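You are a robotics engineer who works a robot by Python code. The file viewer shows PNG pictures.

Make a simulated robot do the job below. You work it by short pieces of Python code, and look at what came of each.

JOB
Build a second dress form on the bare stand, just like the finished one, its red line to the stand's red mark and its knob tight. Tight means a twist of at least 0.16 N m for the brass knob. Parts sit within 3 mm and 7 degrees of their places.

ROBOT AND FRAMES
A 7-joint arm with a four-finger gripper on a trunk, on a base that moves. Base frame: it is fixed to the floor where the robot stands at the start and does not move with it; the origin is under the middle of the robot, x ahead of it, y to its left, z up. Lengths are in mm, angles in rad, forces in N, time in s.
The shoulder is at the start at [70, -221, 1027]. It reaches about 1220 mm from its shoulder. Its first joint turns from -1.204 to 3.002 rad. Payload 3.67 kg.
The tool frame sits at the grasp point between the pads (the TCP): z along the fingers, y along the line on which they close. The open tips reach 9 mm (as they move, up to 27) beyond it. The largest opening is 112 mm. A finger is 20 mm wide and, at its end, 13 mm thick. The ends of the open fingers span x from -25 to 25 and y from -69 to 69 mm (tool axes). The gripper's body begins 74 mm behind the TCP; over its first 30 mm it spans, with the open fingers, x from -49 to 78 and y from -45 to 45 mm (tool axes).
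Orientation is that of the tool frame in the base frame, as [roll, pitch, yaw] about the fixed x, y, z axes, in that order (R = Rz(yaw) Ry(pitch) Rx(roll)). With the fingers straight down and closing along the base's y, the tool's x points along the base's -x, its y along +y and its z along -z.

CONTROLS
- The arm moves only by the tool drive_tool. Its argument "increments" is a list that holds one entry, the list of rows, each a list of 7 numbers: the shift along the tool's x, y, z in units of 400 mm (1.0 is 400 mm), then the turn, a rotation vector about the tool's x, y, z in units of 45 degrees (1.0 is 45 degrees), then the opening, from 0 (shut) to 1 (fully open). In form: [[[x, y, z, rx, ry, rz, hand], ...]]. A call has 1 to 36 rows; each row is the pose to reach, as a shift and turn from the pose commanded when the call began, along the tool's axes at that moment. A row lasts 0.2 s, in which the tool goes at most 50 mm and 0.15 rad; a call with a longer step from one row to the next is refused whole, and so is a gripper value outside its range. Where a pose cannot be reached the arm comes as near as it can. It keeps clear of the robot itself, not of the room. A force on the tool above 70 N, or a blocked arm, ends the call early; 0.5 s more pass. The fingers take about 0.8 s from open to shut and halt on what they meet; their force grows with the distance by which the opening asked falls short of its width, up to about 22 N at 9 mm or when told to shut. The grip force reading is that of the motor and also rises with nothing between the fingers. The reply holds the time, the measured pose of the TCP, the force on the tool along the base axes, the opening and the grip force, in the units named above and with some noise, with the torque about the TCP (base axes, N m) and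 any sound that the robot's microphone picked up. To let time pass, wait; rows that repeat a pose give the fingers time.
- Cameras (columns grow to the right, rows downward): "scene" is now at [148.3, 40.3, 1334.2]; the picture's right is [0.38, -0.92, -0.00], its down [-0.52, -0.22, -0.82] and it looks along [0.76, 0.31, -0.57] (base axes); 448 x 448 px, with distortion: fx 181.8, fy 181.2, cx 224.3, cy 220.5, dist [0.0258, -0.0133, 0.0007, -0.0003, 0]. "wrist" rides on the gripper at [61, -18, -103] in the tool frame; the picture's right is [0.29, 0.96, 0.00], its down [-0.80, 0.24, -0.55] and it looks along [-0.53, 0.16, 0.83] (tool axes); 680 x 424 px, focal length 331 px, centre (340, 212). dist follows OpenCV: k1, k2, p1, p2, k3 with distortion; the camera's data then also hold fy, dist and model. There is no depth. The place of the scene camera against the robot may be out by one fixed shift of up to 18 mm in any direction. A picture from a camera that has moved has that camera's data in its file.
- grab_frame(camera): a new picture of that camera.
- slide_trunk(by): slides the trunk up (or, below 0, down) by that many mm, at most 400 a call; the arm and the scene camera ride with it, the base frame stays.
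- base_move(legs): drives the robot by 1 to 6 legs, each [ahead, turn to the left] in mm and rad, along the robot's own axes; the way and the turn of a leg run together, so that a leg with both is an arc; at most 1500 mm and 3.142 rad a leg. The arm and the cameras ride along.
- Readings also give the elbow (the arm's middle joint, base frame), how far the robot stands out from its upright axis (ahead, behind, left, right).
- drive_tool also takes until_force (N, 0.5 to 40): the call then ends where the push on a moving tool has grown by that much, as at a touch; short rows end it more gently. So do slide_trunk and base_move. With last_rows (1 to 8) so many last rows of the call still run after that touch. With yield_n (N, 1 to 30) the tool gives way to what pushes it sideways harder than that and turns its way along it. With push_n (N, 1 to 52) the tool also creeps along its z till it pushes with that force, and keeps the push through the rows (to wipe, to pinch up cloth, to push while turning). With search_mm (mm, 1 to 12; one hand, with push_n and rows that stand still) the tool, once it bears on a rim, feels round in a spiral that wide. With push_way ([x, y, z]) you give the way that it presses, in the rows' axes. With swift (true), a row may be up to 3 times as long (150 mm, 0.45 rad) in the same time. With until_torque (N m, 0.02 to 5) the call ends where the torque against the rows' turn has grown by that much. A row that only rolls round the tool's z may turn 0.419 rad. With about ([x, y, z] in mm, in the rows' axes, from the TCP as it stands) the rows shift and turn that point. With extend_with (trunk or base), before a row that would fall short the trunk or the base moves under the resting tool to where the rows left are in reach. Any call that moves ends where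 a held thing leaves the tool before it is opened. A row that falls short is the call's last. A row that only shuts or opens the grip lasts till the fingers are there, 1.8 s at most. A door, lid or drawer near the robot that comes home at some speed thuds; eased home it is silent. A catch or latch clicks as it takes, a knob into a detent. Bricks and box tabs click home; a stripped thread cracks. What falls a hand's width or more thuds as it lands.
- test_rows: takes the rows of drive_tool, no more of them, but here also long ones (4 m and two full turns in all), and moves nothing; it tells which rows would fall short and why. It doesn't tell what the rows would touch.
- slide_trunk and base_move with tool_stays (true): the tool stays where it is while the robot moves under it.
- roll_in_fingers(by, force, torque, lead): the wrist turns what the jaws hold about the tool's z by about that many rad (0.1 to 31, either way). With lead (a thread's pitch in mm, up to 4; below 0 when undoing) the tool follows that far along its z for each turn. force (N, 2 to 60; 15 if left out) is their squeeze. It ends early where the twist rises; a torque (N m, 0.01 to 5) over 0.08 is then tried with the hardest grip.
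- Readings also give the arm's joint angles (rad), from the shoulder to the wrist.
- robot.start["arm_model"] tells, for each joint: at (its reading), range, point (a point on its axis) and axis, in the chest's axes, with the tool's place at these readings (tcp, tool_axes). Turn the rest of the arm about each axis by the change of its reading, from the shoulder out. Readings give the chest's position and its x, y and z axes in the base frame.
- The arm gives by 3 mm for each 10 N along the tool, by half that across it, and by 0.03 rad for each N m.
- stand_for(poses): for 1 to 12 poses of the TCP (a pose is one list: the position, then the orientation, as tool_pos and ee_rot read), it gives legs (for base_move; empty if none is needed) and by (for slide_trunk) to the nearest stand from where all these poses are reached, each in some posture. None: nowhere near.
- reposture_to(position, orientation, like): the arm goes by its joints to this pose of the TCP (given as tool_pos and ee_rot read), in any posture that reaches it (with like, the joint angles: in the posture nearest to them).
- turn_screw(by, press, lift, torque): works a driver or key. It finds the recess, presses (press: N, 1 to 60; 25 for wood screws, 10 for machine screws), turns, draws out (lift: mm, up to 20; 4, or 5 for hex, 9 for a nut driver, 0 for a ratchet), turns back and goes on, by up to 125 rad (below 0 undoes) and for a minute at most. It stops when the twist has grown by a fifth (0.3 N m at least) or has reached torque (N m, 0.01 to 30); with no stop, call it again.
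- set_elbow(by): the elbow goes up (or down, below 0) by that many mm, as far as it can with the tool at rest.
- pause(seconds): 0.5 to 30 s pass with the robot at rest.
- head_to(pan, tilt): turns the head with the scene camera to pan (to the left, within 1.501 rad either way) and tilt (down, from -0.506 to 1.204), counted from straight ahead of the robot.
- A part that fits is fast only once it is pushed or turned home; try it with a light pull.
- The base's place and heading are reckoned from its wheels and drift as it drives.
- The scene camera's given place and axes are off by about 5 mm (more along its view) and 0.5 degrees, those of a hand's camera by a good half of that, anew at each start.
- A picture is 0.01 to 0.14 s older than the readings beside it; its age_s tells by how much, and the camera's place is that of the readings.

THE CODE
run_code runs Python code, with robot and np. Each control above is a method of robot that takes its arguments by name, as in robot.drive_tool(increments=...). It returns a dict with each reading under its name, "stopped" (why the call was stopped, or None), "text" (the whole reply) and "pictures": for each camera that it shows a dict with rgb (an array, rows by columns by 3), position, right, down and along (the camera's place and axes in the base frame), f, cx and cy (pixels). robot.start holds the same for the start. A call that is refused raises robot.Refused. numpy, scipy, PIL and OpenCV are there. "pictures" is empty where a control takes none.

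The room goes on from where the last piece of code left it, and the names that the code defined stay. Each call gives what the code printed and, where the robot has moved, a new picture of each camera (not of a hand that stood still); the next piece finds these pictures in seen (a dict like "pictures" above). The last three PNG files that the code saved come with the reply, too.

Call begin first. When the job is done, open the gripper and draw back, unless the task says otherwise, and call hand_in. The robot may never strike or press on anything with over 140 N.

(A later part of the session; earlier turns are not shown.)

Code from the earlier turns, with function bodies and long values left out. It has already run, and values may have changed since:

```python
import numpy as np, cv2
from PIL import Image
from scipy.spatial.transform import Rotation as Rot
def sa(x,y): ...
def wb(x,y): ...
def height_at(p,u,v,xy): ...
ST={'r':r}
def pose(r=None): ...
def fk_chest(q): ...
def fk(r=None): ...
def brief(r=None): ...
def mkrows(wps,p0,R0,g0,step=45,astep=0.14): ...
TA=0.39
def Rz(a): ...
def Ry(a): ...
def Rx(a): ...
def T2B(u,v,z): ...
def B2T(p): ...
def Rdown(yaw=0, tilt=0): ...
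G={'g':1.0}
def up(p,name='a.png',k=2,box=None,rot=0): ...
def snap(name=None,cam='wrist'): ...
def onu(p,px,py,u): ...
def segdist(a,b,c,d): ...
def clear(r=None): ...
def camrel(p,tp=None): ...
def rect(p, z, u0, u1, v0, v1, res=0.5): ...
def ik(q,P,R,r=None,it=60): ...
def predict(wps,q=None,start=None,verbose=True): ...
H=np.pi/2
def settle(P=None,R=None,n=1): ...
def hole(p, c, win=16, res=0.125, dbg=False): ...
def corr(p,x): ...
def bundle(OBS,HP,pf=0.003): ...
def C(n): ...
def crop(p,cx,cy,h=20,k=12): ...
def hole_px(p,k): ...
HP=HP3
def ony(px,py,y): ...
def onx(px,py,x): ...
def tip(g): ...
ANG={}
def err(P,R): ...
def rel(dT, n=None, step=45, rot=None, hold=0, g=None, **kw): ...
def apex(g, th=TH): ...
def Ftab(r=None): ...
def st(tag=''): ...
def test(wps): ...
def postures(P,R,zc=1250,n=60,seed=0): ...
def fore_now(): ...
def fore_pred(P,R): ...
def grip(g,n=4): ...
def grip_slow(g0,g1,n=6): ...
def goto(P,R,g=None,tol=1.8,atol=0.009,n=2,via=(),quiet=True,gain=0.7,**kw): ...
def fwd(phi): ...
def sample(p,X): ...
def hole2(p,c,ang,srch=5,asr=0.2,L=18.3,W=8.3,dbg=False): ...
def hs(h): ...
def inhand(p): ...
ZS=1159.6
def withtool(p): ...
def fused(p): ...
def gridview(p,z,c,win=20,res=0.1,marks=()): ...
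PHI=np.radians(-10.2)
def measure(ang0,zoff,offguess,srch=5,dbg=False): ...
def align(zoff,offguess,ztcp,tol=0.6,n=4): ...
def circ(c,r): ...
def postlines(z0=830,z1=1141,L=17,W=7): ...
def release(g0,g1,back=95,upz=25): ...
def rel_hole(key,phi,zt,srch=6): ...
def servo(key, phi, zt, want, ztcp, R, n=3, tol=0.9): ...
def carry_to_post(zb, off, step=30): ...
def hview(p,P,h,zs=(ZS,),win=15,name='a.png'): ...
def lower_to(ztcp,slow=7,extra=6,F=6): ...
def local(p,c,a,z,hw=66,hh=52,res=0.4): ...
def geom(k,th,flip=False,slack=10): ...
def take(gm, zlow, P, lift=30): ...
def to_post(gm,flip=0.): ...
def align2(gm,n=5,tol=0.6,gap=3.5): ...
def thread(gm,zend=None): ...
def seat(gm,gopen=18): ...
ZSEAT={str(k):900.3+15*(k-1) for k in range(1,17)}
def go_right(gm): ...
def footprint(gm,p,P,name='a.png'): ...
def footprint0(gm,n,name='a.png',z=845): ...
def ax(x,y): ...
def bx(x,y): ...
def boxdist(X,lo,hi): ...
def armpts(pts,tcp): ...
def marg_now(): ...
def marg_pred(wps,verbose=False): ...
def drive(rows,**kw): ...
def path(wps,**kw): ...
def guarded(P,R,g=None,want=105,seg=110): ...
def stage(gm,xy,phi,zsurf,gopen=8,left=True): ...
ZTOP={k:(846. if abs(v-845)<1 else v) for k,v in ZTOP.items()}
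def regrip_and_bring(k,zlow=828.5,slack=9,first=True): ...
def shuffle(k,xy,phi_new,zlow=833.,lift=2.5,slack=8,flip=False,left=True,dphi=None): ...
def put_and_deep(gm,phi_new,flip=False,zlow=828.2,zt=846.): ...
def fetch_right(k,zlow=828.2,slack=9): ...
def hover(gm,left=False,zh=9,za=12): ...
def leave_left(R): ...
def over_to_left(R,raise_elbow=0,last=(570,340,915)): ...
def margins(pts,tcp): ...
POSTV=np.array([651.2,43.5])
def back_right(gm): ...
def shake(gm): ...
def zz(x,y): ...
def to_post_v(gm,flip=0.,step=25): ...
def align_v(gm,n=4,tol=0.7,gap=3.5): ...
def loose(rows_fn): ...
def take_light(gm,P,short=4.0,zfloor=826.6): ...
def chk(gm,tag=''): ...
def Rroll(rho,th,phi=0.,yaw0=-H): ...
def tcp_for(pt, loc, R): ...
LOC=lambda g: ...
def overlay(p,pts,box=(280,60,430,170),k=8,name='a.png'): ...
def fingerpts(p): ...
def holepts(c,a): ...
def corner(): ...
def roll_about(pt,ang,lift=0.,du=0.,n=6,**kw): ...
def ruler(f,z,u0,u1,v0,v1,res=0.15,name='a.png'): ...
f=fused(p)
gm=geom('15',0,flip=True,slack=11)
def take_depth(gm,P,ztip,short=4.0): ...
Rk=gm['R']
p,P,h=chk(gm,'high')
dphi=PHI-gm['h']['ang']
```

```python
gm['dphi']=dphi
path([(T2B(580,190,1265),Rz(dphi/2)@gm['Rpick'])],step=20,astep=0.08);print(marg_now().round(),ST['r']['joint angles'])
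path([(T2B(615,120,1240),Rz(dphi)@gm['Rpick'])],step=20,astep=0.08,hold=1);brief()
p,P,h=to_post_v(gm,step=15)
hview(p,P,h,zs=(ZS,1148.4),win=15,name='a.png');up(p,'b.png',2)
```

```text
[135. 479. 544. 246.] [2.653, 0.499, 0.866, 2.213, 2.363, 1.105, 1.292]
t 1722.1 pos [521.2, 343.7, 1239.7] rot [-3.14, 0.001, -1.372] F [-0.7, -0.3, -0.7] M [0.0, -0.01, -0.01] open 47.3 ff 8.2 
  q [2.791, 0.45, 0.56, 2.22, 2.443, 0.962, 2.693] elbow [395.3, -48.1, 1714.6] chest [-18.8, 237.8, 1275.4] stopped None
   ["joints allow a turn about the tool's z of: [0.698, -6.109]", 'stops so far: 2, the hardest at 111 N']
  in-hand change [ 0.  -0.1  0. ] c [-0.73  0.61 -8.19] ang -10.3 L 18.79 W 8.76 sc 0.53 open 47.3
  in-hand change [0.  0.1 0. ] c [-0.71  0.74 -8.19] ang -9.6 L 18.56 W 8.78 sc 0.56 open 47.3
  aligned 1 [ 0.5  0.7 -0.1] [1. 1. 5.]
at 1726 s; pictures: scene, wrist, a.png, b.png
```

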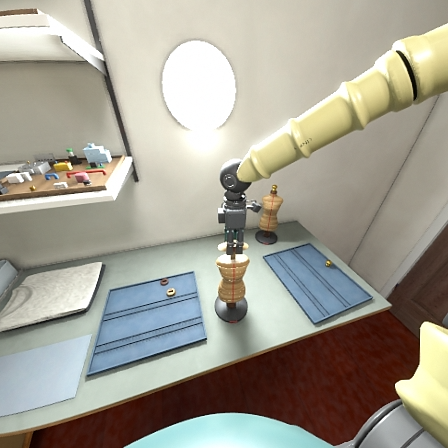

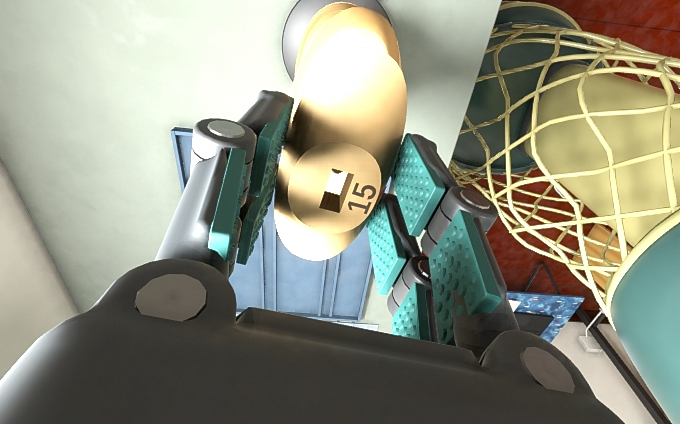

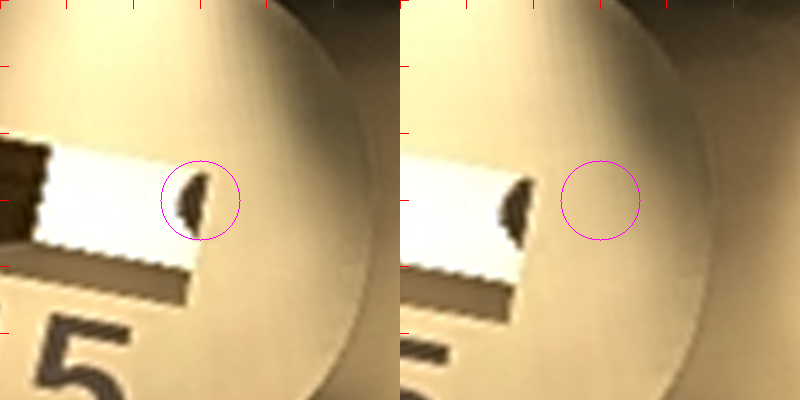

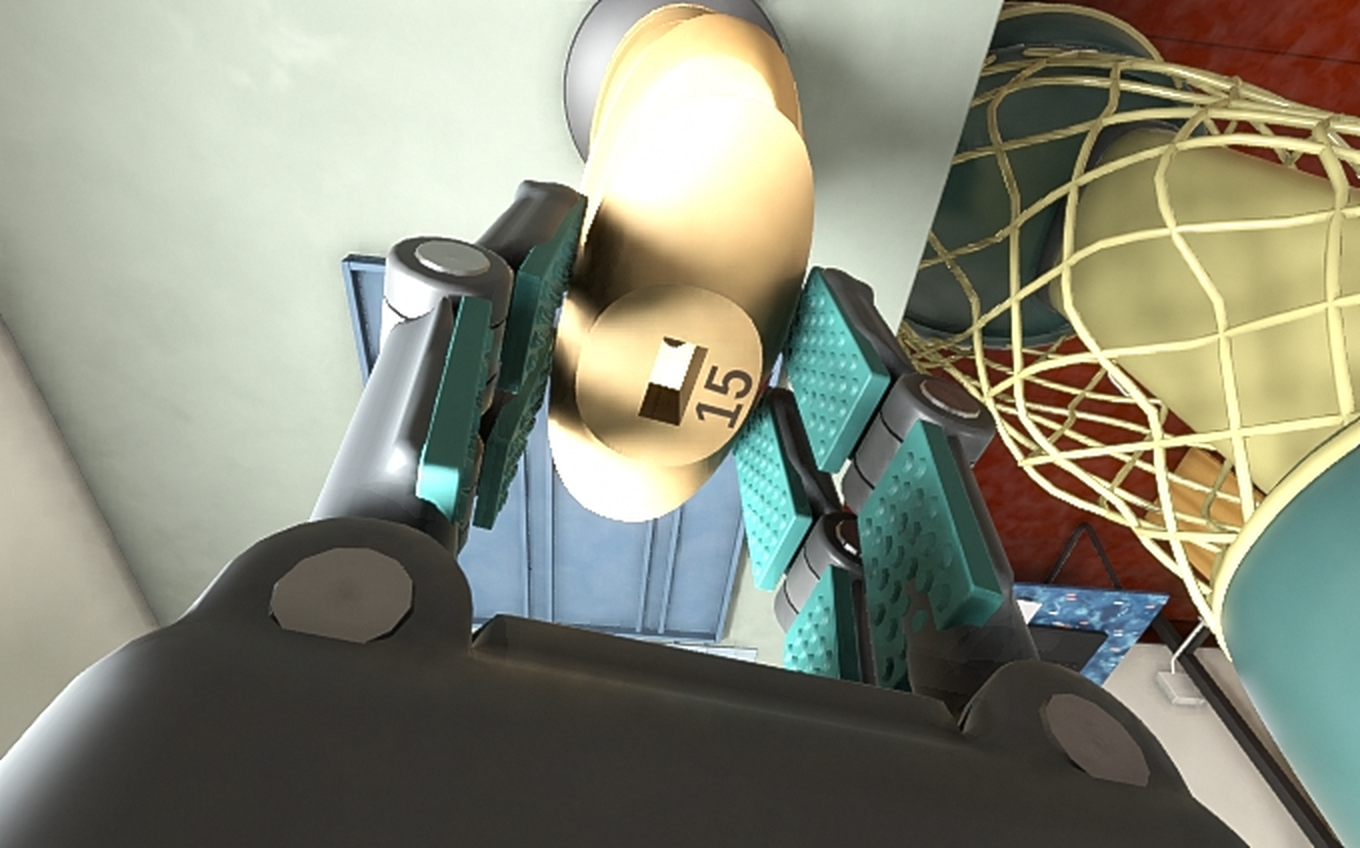

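```python
rel((-0.4,-0.9,0),hold=1);settle();p=snap();f=fused(p);P=B2T(f['tool'][0]);h=dict(c=B2T(f['tool'][1]@gm['ct']));print(P[:2]+h['c'][:2]-POSTV,gm['zb'])
hview(p,P,h,zs=(ZS,),win=15,name='a.png')
ok=thread(gm);print(ok)
settle();p=snap();up(p,'b.png',2)
```

```text
[-0.52 -0.78] 23.193727614781665
threaded t 1733.3 T [ 652.4   42.8 1154.5] F [ 0.6  1.5 -0.2] M [ 0.01 -0.01  0.01] open 47.3 ff 9.0 | stop: None []
True
at 1734 s; pictures: scene, wrist, a.png, b.png
```

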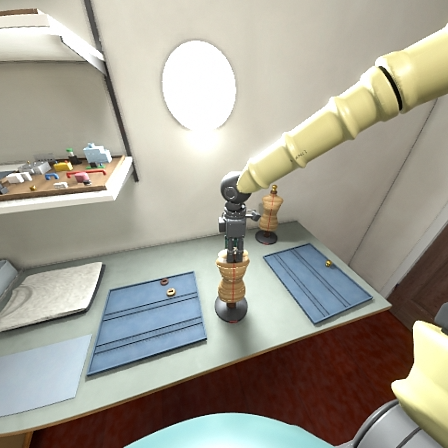

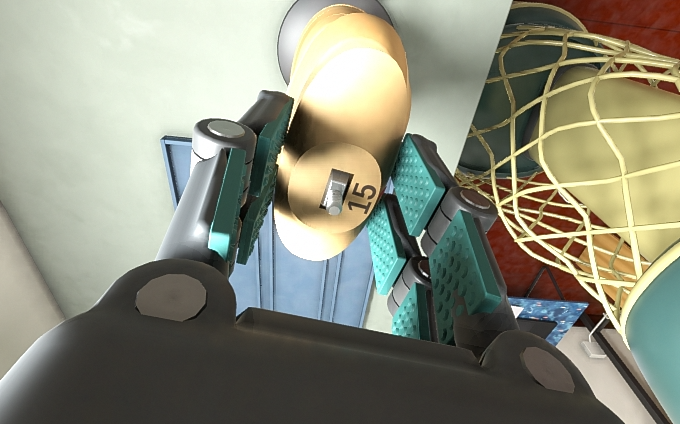

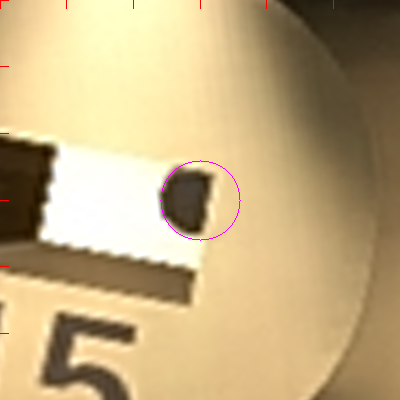

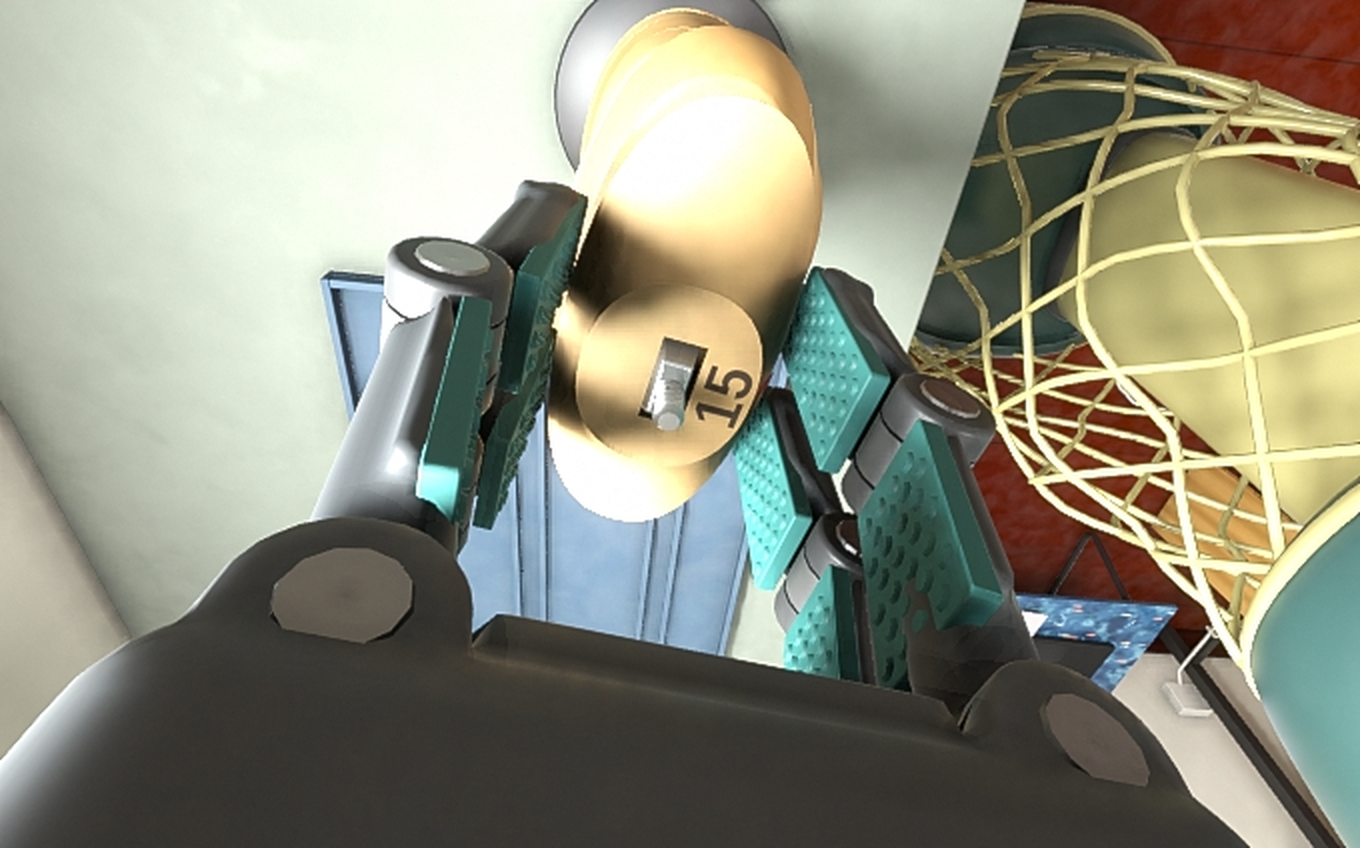

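```python
lower_to(ZSEAT['15']+gm['zb'],slow=11,extra=3)
print('bottom at %.1f'%(B2T(pose()[0])[2]-gm['zb']))
grip_slow(46,60,6);st('open');rel((0,0,25),n=6)
settle();p=snap();f=fused(p);up(p,'a.png',2)
for z in (1125.3,):
    print(hs(hole2(f,np.r_[POSTV,z],PHI,srch=6,asr=0.1)))
p2=snap(None,'scene');up(p2,'b.png',6,box=(190,200,280,330))
```

```text
down t 1738.0 T [ 652.    43.2 1135.9] F [-0.   1.7  0.3] M [0.04 0.03 0.01] open 47.3 ff 8.3 | stop: stopped in row 14: the force on the tool changed by as much as was asked; the commanded pose now lies on the row's line, as far along as the tool got []
bottom at 1112.7
open t 1740.0 T [ 652.4   43.3 1136.1] F [-0.1  0.2  0.2] M [-0.01 -0.02 -0.03] open 59.9 ff 0.1 | stop: None []
c [ 651.43   42.42 1125.3 ] ang -18.5 L 18.71 W 7.78 sc 0.24
at 1742 s; pictures: scene, wrist, a.png, b.png
```

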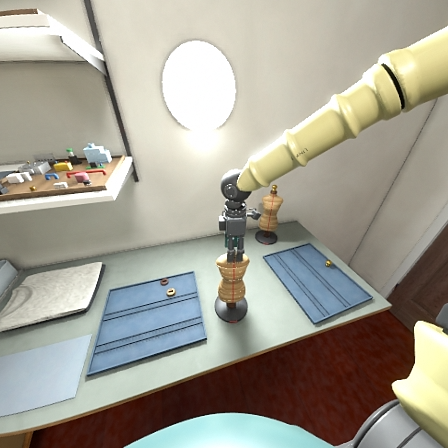

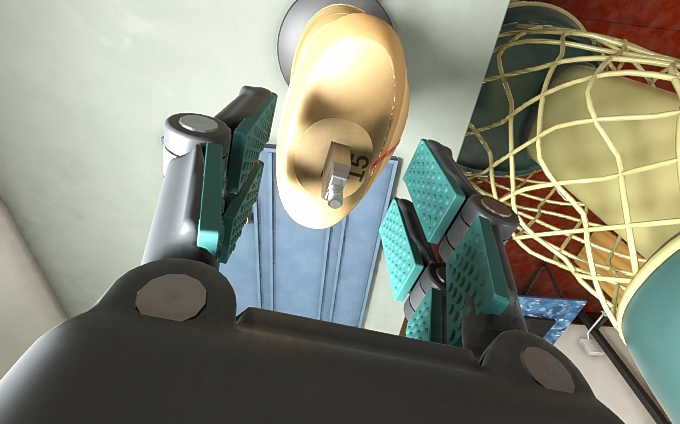

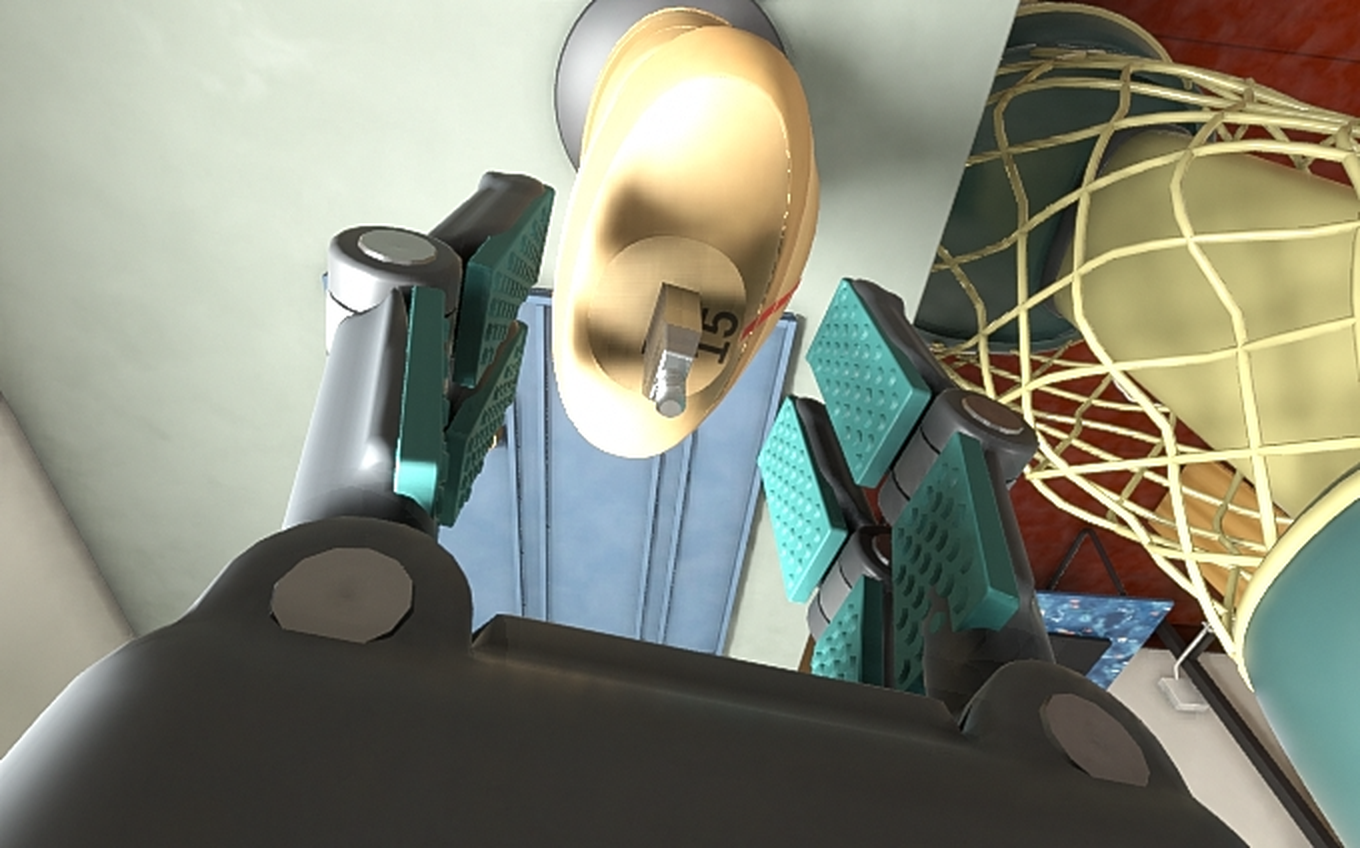

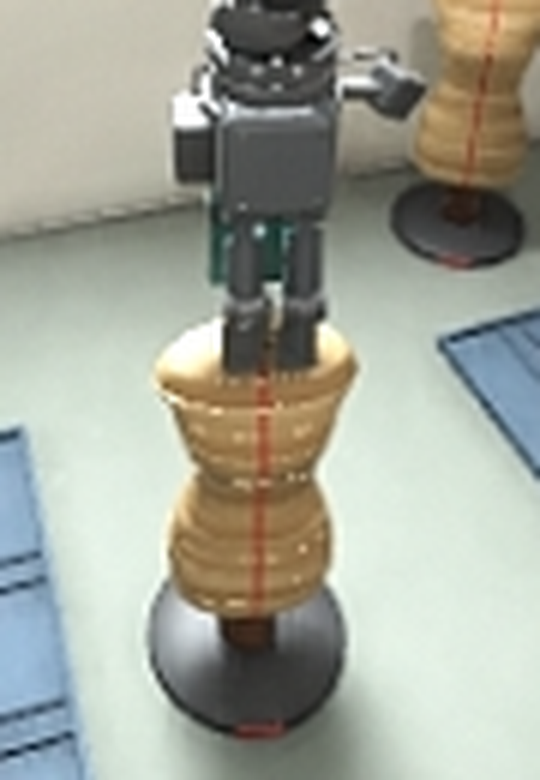

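```python
G['top']=1125
ZTOP['16']=839.;gm=geom('16',0,flip=True,slack=14);print(gm)
rel((0,0,60))
path([(T2B(590,160,1250),Rdown(-np.pi,0)),(T2B(545,230,1260),gm['R'])],step=40);print(marg_now().round())
guarded(T2B(570,290,1100),gm['R'],g=gm['g'])
guarded(T2B(620,300,930),gm['R'])
print(marg_pred([(T2B(782,293,885),gm['R']),(T2B(782,293,852),gm['R'])],True))
```

```text
{'k': '16', 'w': 35.8, 'phi': np.float64(3.1712632508736966), 'R': array([[-0.41,  0.91,  0.  ],
       [ 0.91,  0.41,  0.  ],
       [ 0.  ,  0.  , -1.  ]]), 'want': array([1.1 , 0.03, 0.  ]), 'dz': np.float64(-26.923492241480787), 'g': 49.8, 'th': 0}
[137. 516. 528. 270.]
  guarded -> [ 570.  291. 1100.] [105. 475. 454. 200.]
  guarded -> [621. 302. 928.] [140. 422. 403.  94.]
   to [782. 293. 885.] shelf,wall,form,post [135. 278. 345.  62.] q [ 1.83  0.25  0.88  1.7   1.79  0.94 -0.28] elbow [ 652.  -78. 1384.] e 0.000
   to [782. 293. 852.] shelf,wall,form,post [170. 278. 338.  47.] q [ 1.79  0.23  0.86  1.68  1.76  0.91 -0.27] elbow [ 657.  -70. 1363.] e 0.000
[134.8  277.96 337.92  46.83]
at 1755 s; pictures: scene, wrist
```

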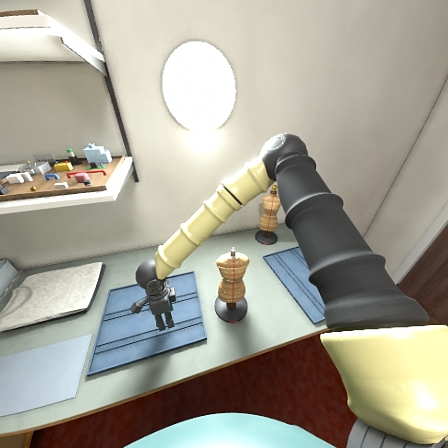

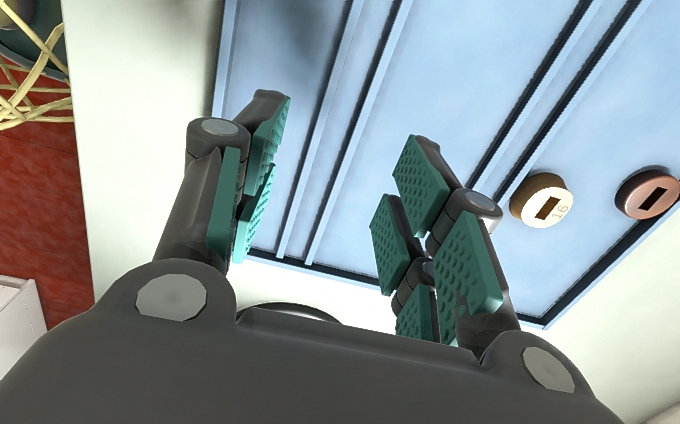

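```python
ST['r']=robot.set_elbow(by=90);print(marg_now().round())
print(marg_pred([(T2B(782,293,885),gm['R']),(T2B(782,293,852),gm['R'])],True))
guarded(T2B(782,285,890),gm['R'],seg=60)
p,P,h=rel_hole('16',gm['phi'],839.);print(P,hs(h));HP['16']=h['c'].copy()
ruler(fused(p),832,730,890,230,370,res=0.18)
```

```text
[120. 441. 511. 149.]
   to [782. 293. 885.] shelf,wall,form,post [113. 278. 403. 102.] q [ 1.96  0.12  0.68  1.7   2.01  0.74 -0.37] elbow [ 640.  -14. 1449.] e 0.000
   to [782. 293. 852.] shelf,wall,form,post [151. 278. 397.  87.] q [ 1.92  0.1   0.66  1.68  1.98  0.71 -0.35] elbow [ 647.   -4. 1427.] e 0.000
[112.84 278.05 397.07  87.07]
  guarded -> [782. 284. 888.] [137. 277. 399.  99.]
[782.37 283.99 888.14] c [780.57 291.6  839.  ] ang 182.2 L 18.50 W 8.71 sc 1.02
at 1759 s; pictures: scene, wrist, a.png
```

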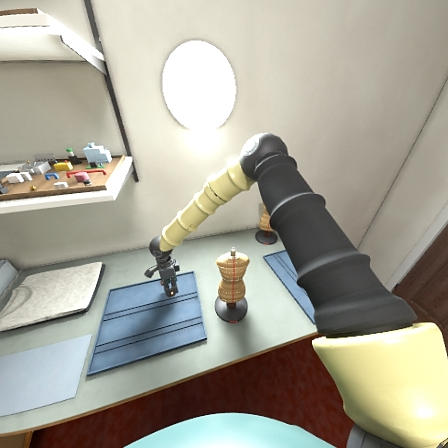

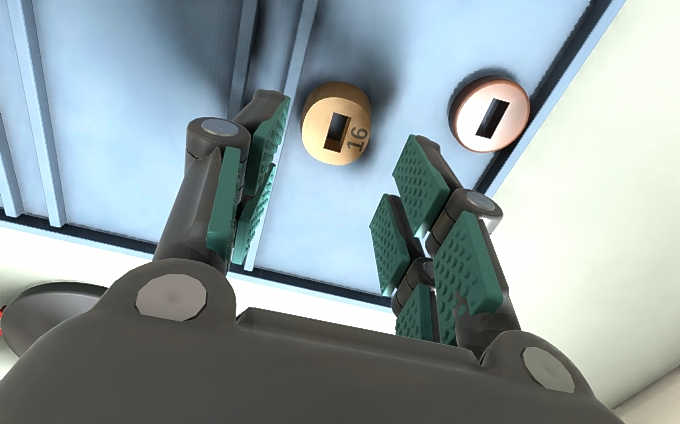

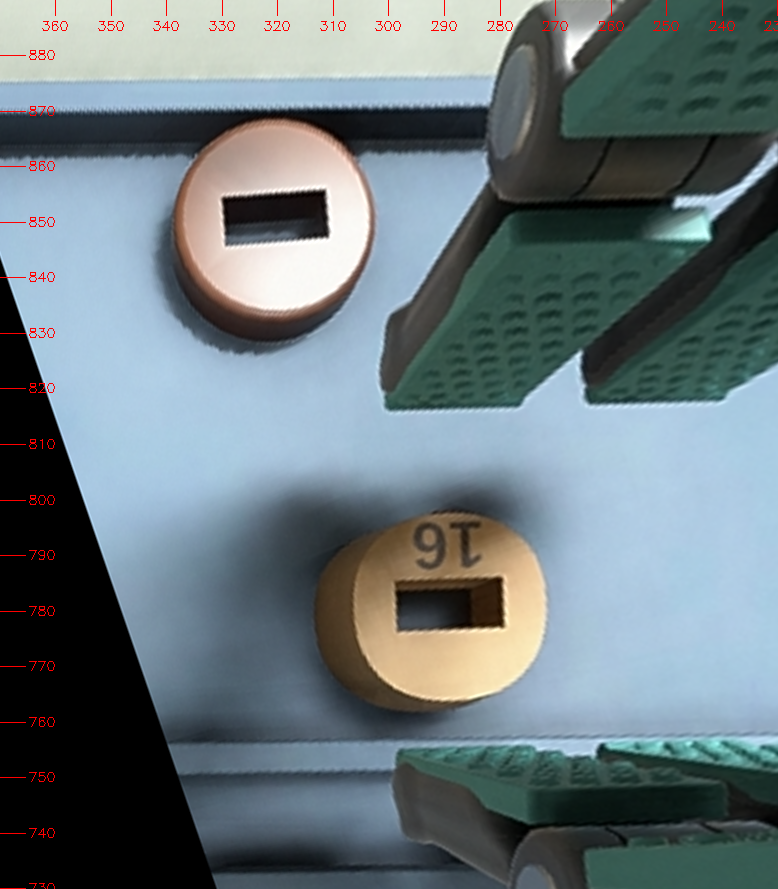

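```python
ANG['16']=np.radians(182.1);gm=geom('16',0,flip=True,slack=12)
p,P,h=hover(gm,left=True,zh=7,za=3)
take_depth(gm,P,835.3,short=6)
chk(gm,'shut');rel((0,0,4),n=3);p,P,h=chk(gm,'up 4')
rel((19,-6,0),n=8,hold=1);p,P,h=chk(gm,'moved');ST['r']=robot.pause(seconds=4);p,P,h=chk(gm,'4 s later');up(p,'a.png',4,box=(230,90,460,290))
```

```text
guarded -> [780. 293. 877.] [137. 279. 403. 100.]
  servo e [-0.   0.9  3.8] [-9.  4.  5.] c [779.84 291.1  839.  ] ang 182.4 L 18.59 W 8.74 sc 1.02
  servo e [0.2 0.2 0. ] [-2. -7. -6.] c [781.01 291.91 839.  ] ang 182.3 L 18.52 W 8.71 sc 1.04
  margins [139. 281. 403.  98.]
deep t 1765.2 T [779.6 292.9 863.9] F [ 0.2 -0.2  0. ] M [ 0.02 -0.01  0.01] open 43.0 ff 0.0 | stop: None []
  hole-tcp [  1.4  -1.1 -24.3] want [1.1 0.  0. ] c [781.02 291.64 839.  ] ang 182.1 L 18.66 W 8.79 sc 1.00 tip z 836.4
shut t 1767.9 T [779.6 292.4 863.5] F [-0.1  0.2  0.1] M [-0.01 -0.02 -0.03] open 32.8 ff 6.3 | stop: None []
   shut t 1768.4 z 863.0 open 32.8 ff 6.0 Fz 0.5 c [  0.99  -1.28 -24.5 ] ang 182.1 L 18.78 W 8.85 sc 0.90
   up 4 t 1769.7 z 866.2 open 32.8 ff 6.1 Fz -0.3 c [  0.99  -1.26 -24.5 ] ang 182.1 L 18.77 W 8.85 sc 0.93
   moved t 1772.2 z 867.0 open 32.8 ff 5.3 Fz 0.1 c [  0.99  -1.26 -24.5 ] ang 182.0 L 18.75 W 8.83 sc 1.01
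   4 s later t 1776.7 z 867.0 open 32.8 ff 5.7 Fz -0.4 c [  0.99  -1.28 -24.5 ] ang 182.0 L 18.77 W 8.83 sc 1.02
at 1777 s; pictures: scene, wrist, a.png
```

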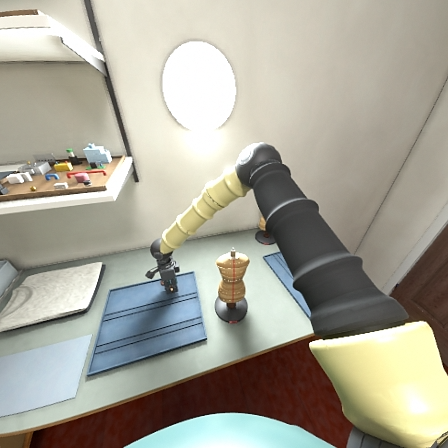

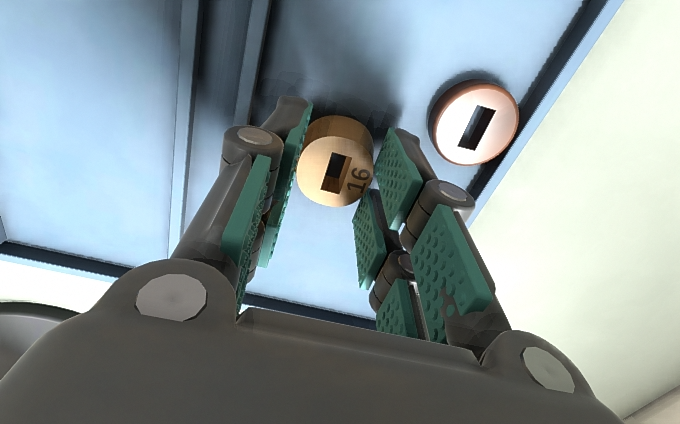

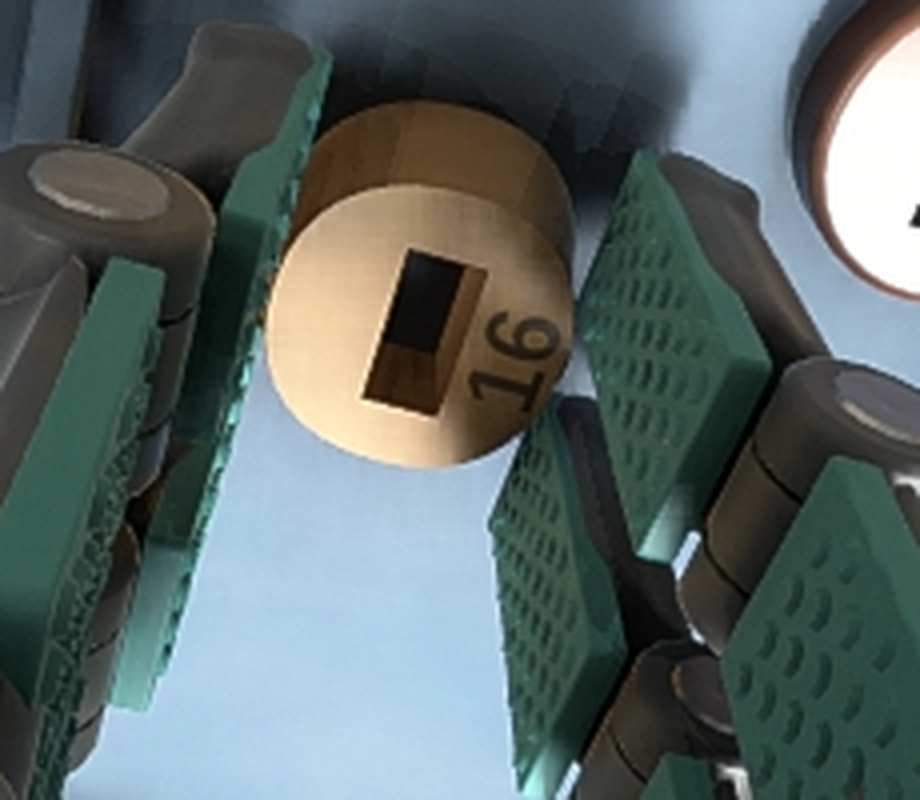

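```python
rel((0,0,-7),n=10,until_force=2.0);st('set')
grip_slow(33,44,4);settle()
p=snap();f=fused(p);P=B2T(f['tool'][0]);h=hole2(f,np.r_[P[:2]+[1,-1],839],gm['phi'],srch=4);HP['16']=h['c'].copy();print(P,hs(h))
p,P,h=servo('16',gm['phi'],839.,gm['want'],863.,gm['R'])
take_depth(gm,P,827.4,short=6)
chk(gm,'shut');rel((0,0,14),n=5);chk(gm,'up');ST['r']=robot.pause(seconds=3);p,P,h=chk(gm,'3 s later');gm['h']=h;print(marg_now().round())
```

```text
set t 1778.9 T [798.2 286.7 861.8] F [-0.2  0.3  0.8] M [ 0.01  0.02 -0.01] open 32.8 ff 5.9 | stop: stopped in row 8: the force on the tool changed by as much as was asked; the commanded pose now lies on the row's line, as far along as the tool got []
[798.54 287.13 862.04] c [799.48 286.02 839.  ] ang 182.3 L 18.47 W 8.70 sc 1.05
  servo e [ 0.3  1.  -1.1] [ 1. -5. -5.] c [799.37 286.   839.  ] ang 182.2 L 18.49 W 8.71 sc 1.07
  servo e [ 0.2 -0.1 -0.1] [ 1. -5. -5.] c [798.94 286.36 839.  ] ang 182.3 L 18.52 W 8.72 sc 1.04
deep t 1785.1 T [798.9 285.9 853.8] F [-1.2 -0.5  0.9] M [ 0.01 -0.01 -0.01] open 42.3 ff 0.0 | stop: None []
  hole-tcp [  0.4   0.2 -15.7] want [1.1 0.  0. ] c [798.77 285.9  839.  ] ang 182.4 L 18.48 W 8.71 sc 1.02 tip z 827.8
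shut t 1787.8 T [796.8 285.8 853.7] F [0.  0.1 0.1] M [ 0.01  0.02 -0.01] open 34.9 ff 10.2 | stop: None []
   shut t 1788.3 z 853.7 open 34.9 ff 9.8 Fz 0.4 c [  0.7    0.35 -15.35] ang 182.3 L 18.57 W 8.74 sc 0.98
   up t 1790.3 z 868.3 open 34.9 ff 10.0 Fz -0.2 c [  0.71   0.34 -15.35] ang 182.2 L 18.52 W 8.73 sc 1.00
   3 s later t 1793.8 z 868.3 open 34.9 ff 10.3 Fz -0.3 c [  0.71   0.33 -15.35] ang 182.1 L 18.54 W 8.74 sc 1.01
[146. 261. 385.  90.]
at 1794 s; pictures: scene, wrist
```

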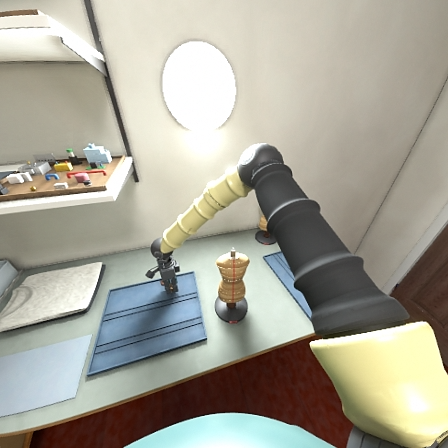

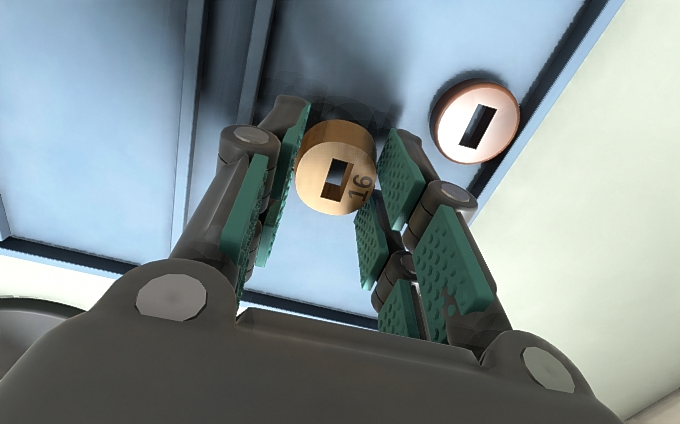

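```python
Rk=gm['R']
guarded(T2B(620,300,930),Rk,seg=70);guarded(T2B(570,290,1100),Rk,seg=70);guarded(T2B(545,230,1265),Rk,seg=100);p,P,h=chk(gm,'high')
dphi=PHI-gm['h']['ang'];gm['dphi']=dphi;print(np.degrees(dphi))
path([(T2B(580,190,1265),Rz(dphi/2)@gm['Rpick'])],step=20,astep=0.08);print(marg_now().round(),ST['r']['joint angles'])
path([(T2B(615,120,1240),Rz(dphi)@gm['Rpick'])],step=20,astep=0.08,hold=1);print(marg_now().round(),ST['r']['joint angles'])
p,P,h=to_post_v(gm,step=15)
hview(p,P,h,zs=(ZS,),win=15,name='a.png');up(p,'b.png',4,box=(230,90,460,290))
```

```text
guarded -> [619. 300. 929.] [122. 438. 503. 144.]
  guarded -> [ 571.  288. 1102.] [104. 491. 577. 205.]
  guarded -> [ 542.  229. 1265.] [139. 517. 594. 275.]
   high t 1801.4 z 1265.5 open 34.9 ff 9.8 Fz -0.0 c [  0.77   0.21 -15.35] ang 181.9 L 18.69 W 8.76 sc 0.77
-192.3463558825615
[136. 479. 542. 244.] [2.644, 0.506, 0.871, 2.215, 2.351, 1.103, 1.267]
[176. 446. 464. 189.] [2.78, 0.452, 0.567, 2.218, 2.429, 0.963, 2.686]
  in-hand change [0.7 3.5 0. ] c [ -0.05   3.36 -15.35] ang -9.3 L 16.94 W 8.87 sc 0.31 open 34.2
Traceback (most recent call last):
  File "code168", line 7, in <module>
    p,P,h=to_post_v(gm,step=15)
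          ~~~~~~~~~^^^^^^^^^^^^
  File "code123", line 11, in to_post_v
    return align_v(gm)
  File "code123", line 17, in align_v
    if not np.linalg.norm(dv)<1.3: raise RuntimeError('moved in the hand')
                                   ^^^^^^^^^^^^^^^^^^^^^^^^^^^^^^^^^^^^^^^
RuntimeError: moved in the hand
at 1813 s; pictures: scene, wrist
```

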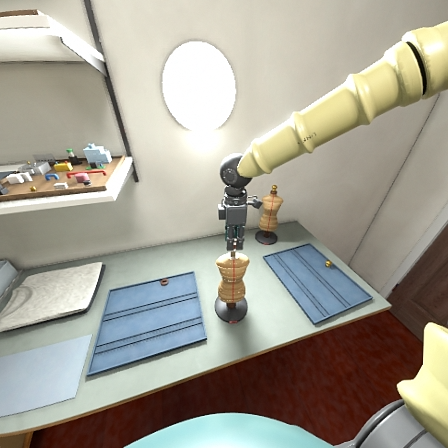

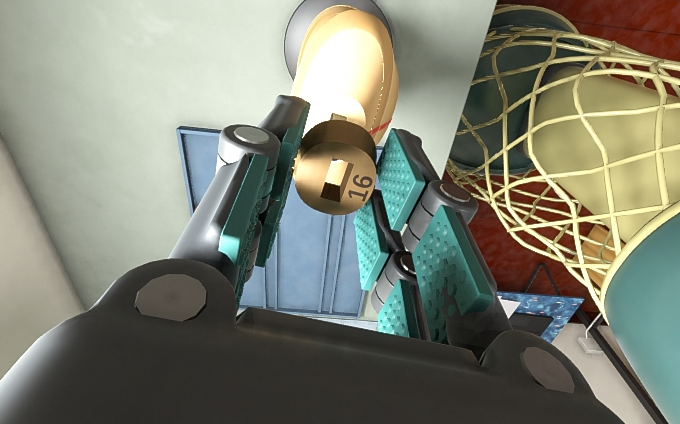

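```python
p_old=p;p=snap()
def side(ps,box=(285,110,395,225),k=6,name='a.png'):
    Image.fromarray(np.hstack([np.array(Image.fromarray(q['rgb']).crop(box).resize(((box[2]-box[0])*k,(box[3]-box[1])*k),Image.BICUBIC)) for q in ps])).save(name)
side([p_old,p]);brief()
```

```text
t 1813.5 pos [584.7, 286.0, 1202.6] rot [-3.139, 0.001, -1.361] F [0.6, -0.4, 0.4] M [-0.03, -0.01, 0.02] open 34.2 ff 9.3 
  q [2.747, 0.546, 0.435, 2.192, 2.316, 0.953, 2.602] elbow [430.2, -88.6, 1681.2] chest [-18.6, 236.7, 1277.6] stopped None
   ['mean force: [-0.25, 0.14, -0.04]', 'stops so far: 2, the hardest at 111 N']
at 1813 s; pictures: a.png
```

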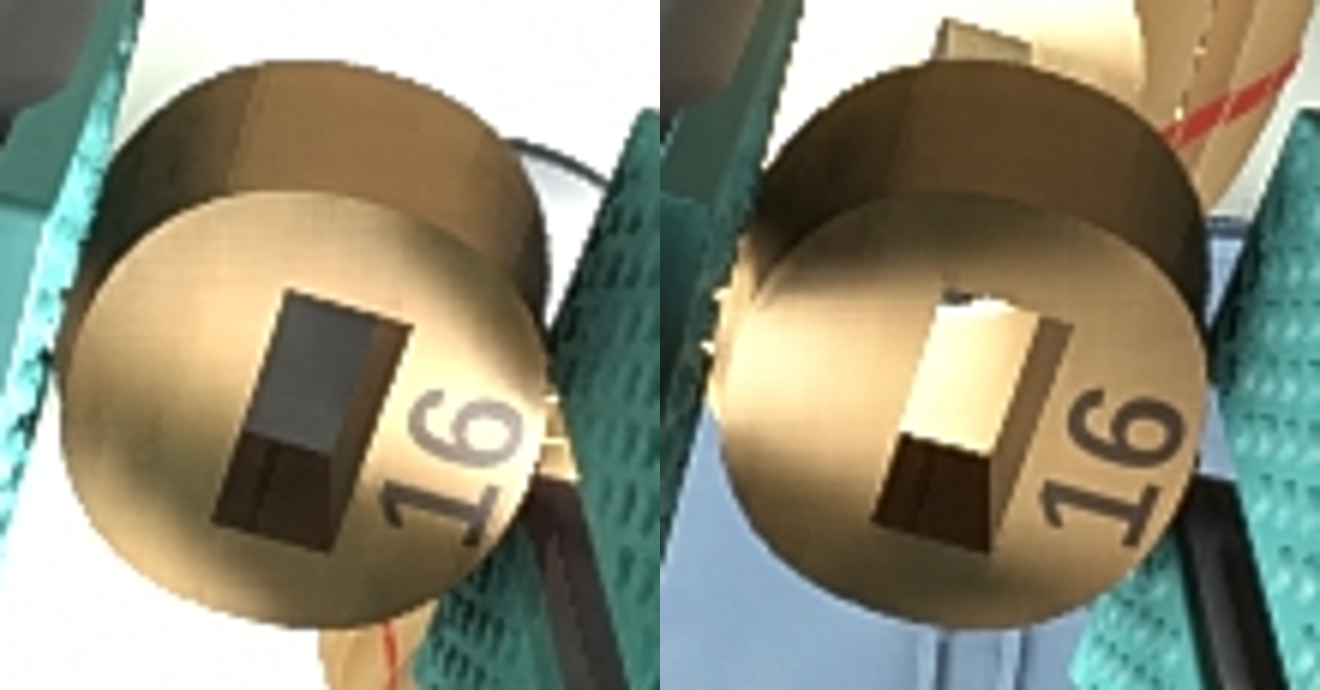

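```python
def align_blind(gm,tgt,n=4,tol=0.6,gap=3.5):
    for i in range(n+1):
        settle();p=snap();f=fused(p);P,R=f['tool'];P=B2T(P);off=B2T(R@gm['ct'])
        e=np.r_[P[:2]+off[:2]-tgt,P[2]-(ZS+gm['zb']+gap)];a=Rz(-TA)@Rot.from_matrix(R@gm['Rp'].T).as_rotvec()
        ef=e[:2]@fwd(PHI)[:2];el=e[:2]@fwd(PHI-H)[:2];print('  e',e.round(1),(a*1000).round())
        if (abs(el)<tol and abs(ef)<1.5*tol and abs(e[2])<2 and np.linalg.norm(a)<0.014) or i==n:
            return p,P,dict(c=off)
        k=1 if np.linalg.norm(e)>3 else 0.65
        rel(-k*e,rot=-0.6*a,step=8,hold=1)
p,P,h=align_blind(gm,POSTV+[-0.2,-0.4],gap=2.5)
hview(p,P,h,zs=(ZS,),win=15,name='a.png');side([p_old,p],name='b.png')
```

```text
e [-1.6 -1.2  9.8] [ 3. -2. -4.]
  e [0.3 1.  1.9] [ 3. -1. -4.]
  e [ 0.7  1.8 -0.6] [-2. -0.  1.]
  e [ 1.1 -0.9  0.2] [-2. -1.  1.]
  e [-0.2 -0.1  0.2] [-3. -1.  1.]
at 1819 s; pictures: scene, wrist, a.png, b.png
```

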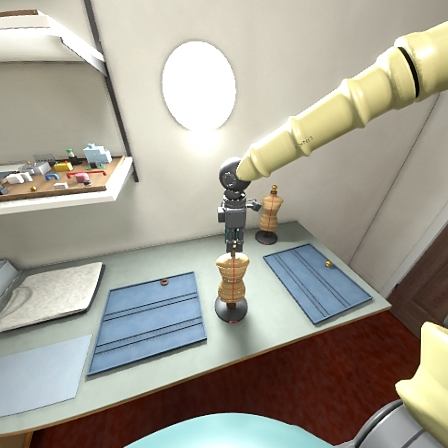

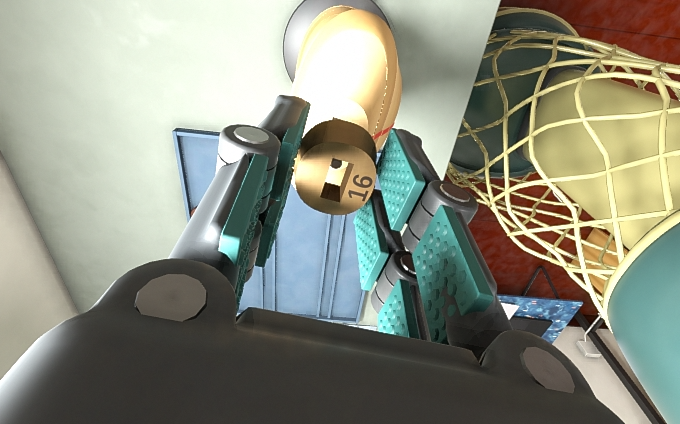

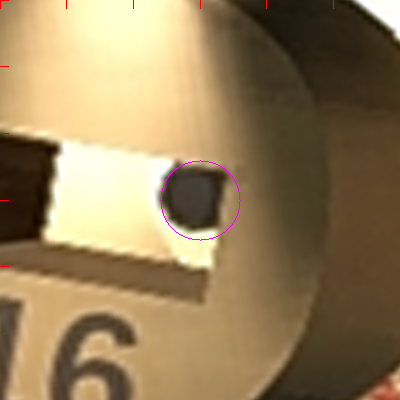

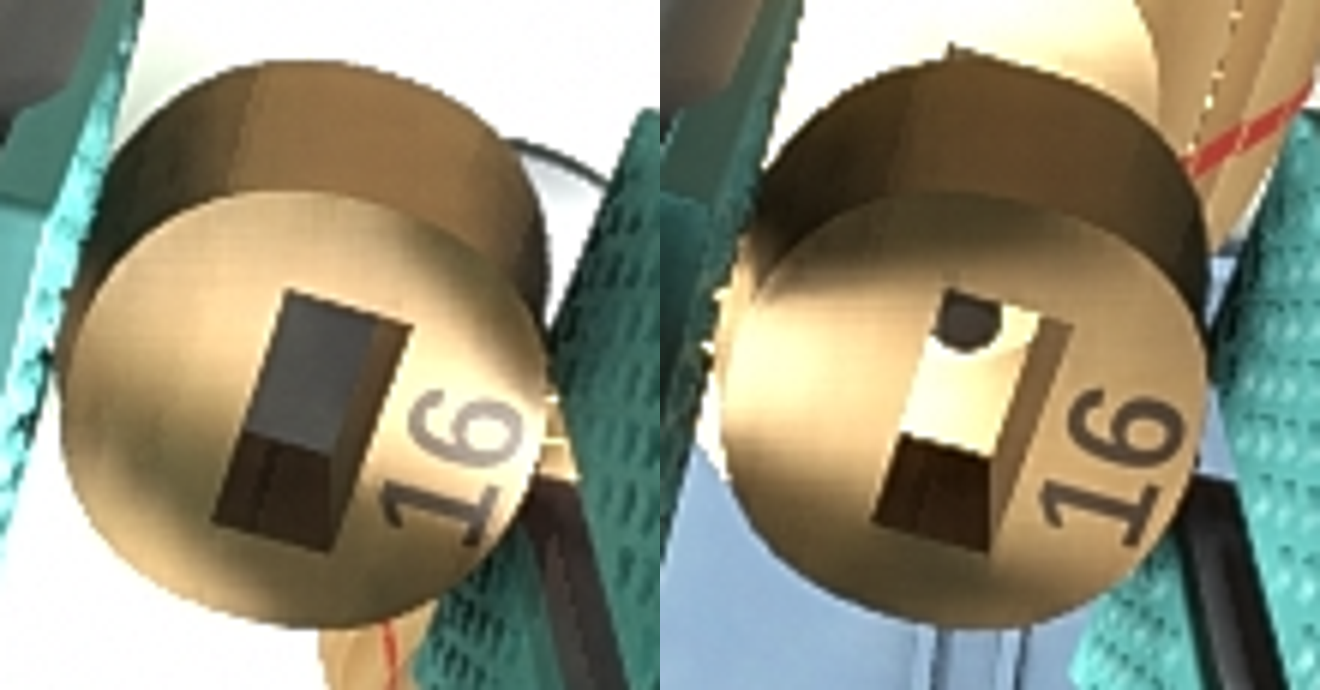

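```python
ok=thread(gm,zend=1133);print(ok)
if ok:
    lower_to(ZSEAT['16']+gm['zb'],slow=11,extra=3)
    zb=B2T(pose()[0])[2]-gm['zb'];print('bottom at %.1f'%zb)
    if zb<1128.5:
        grip_slow(33,50,5);st('open');rel((0,0,25),n=6);G['top']=1140
settle();p=snap();up(p,'a.png',4,box=(230,60,460,260))
```

```text
threaded t 1825.1 T [ 651.6   43.5 1162.9] F [-0.4  2.5  0.3] M [ 0.04 -0.02 -0.05] open 34.2 ff 10.2 | stop: None []
True
down t 1827.9 T [ 651.8   43.8 1152.9] F [-0.3  1.9  1.8] M [ 0.02 -0.02  0.  ] open 34.2 ff 9.6 | stop: None []
bottom at 1122.5
open t 1830.1 T [ 652.2   42.7 1151.4] F [0.  0.  0.5] M [-0.    0.02  0.02] open 49.9 ff 0.0 | stop: None []
at 1832 s; pictures: scene, wrist, a.png
```

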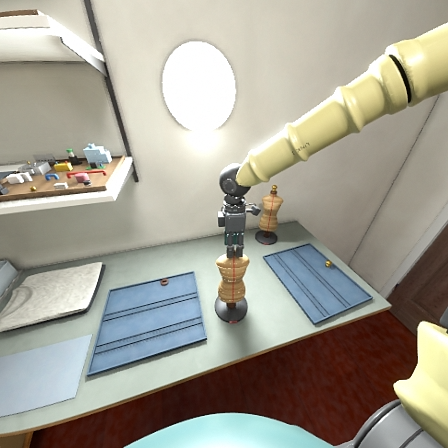

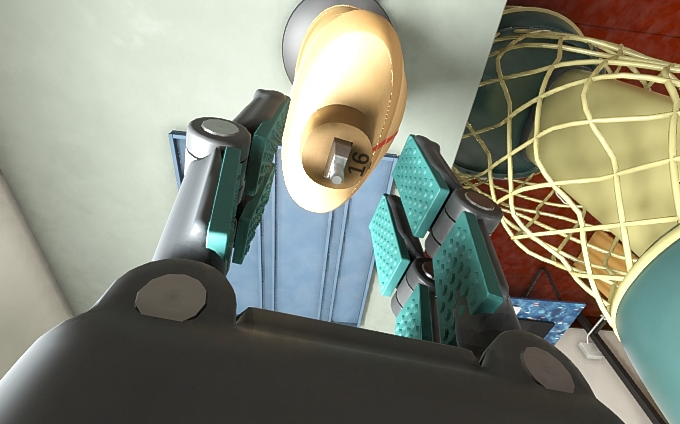

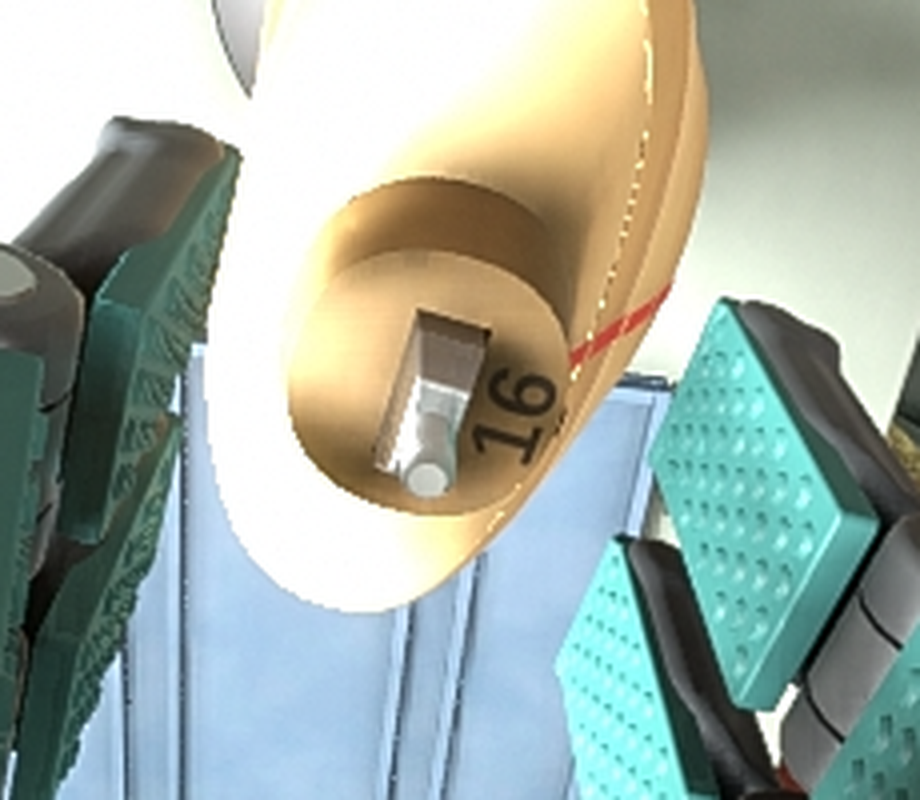

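```python
rel((0,0,55))
aC=np.radians(3.8);RC=Rdown(-np.pi+aC,0)
path([(T2B(590,160,1250),Rdown(-np.pi-0.3,0)),(T2B(545,230,1260),RC)],step=40);print(marg_now().round())
guarded(T2B(570,290,1100),RC,g=50)
guarded(T2B(620,310,930),RC)
ST['r']=robot.set_elbow(by=90);print(marg_now().round())
print(marg_pred([(T2B(835,321,885),RC),(T2B(835,321,852),RC)],True))
guarded(T2B(835,321,885),RC,seg=70)
HP['cap']=np.array([850.8,320.5,832.5])
p,P,h=rel_hole('cap',aC,832.5);print(P,hs(h));HP['cap']=h['c'].copy()
ruler(fused(p),832.5,790,890,270,370,res=0.125)
```

```text
[136. 517. 597. 275.]
  guarded -> [ 570.  289. 1103.] [104. 492. 548. 198.]
  guarded -> [621. 310. 930.] [122. 436. 476. 132.]
[101. 439. 596. 171.]
   to [835. 321. 885.] shelf,wall,form,post [ 67. 225. 471. 154.] q [ 2.02 -0.1   0.48  1.53  2.46  0.65  0.84] elbow [ 625.   89. 1473.] e 0.000
   to [835. 321. 852.] shelf,wall,form,post [ 98. 225. 464. 139.] q [ 1.97 -0.12  0.46  1.5   2.45  0.62  0.85] elbow [ 633.   97. 1449.] e 0.000
[ 67.18 225.   464.48 139.48]
  guarded -> [836. 319. 885.] [ 91. 225. 455. 146.]
[834.78 319.43 884.  ] c [849.85 321.36 832.5 ] ang 4.4 L 18.77 W 8.84 sc 0.80
at 1848 s; pictures: scene, wrist, a.png
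```

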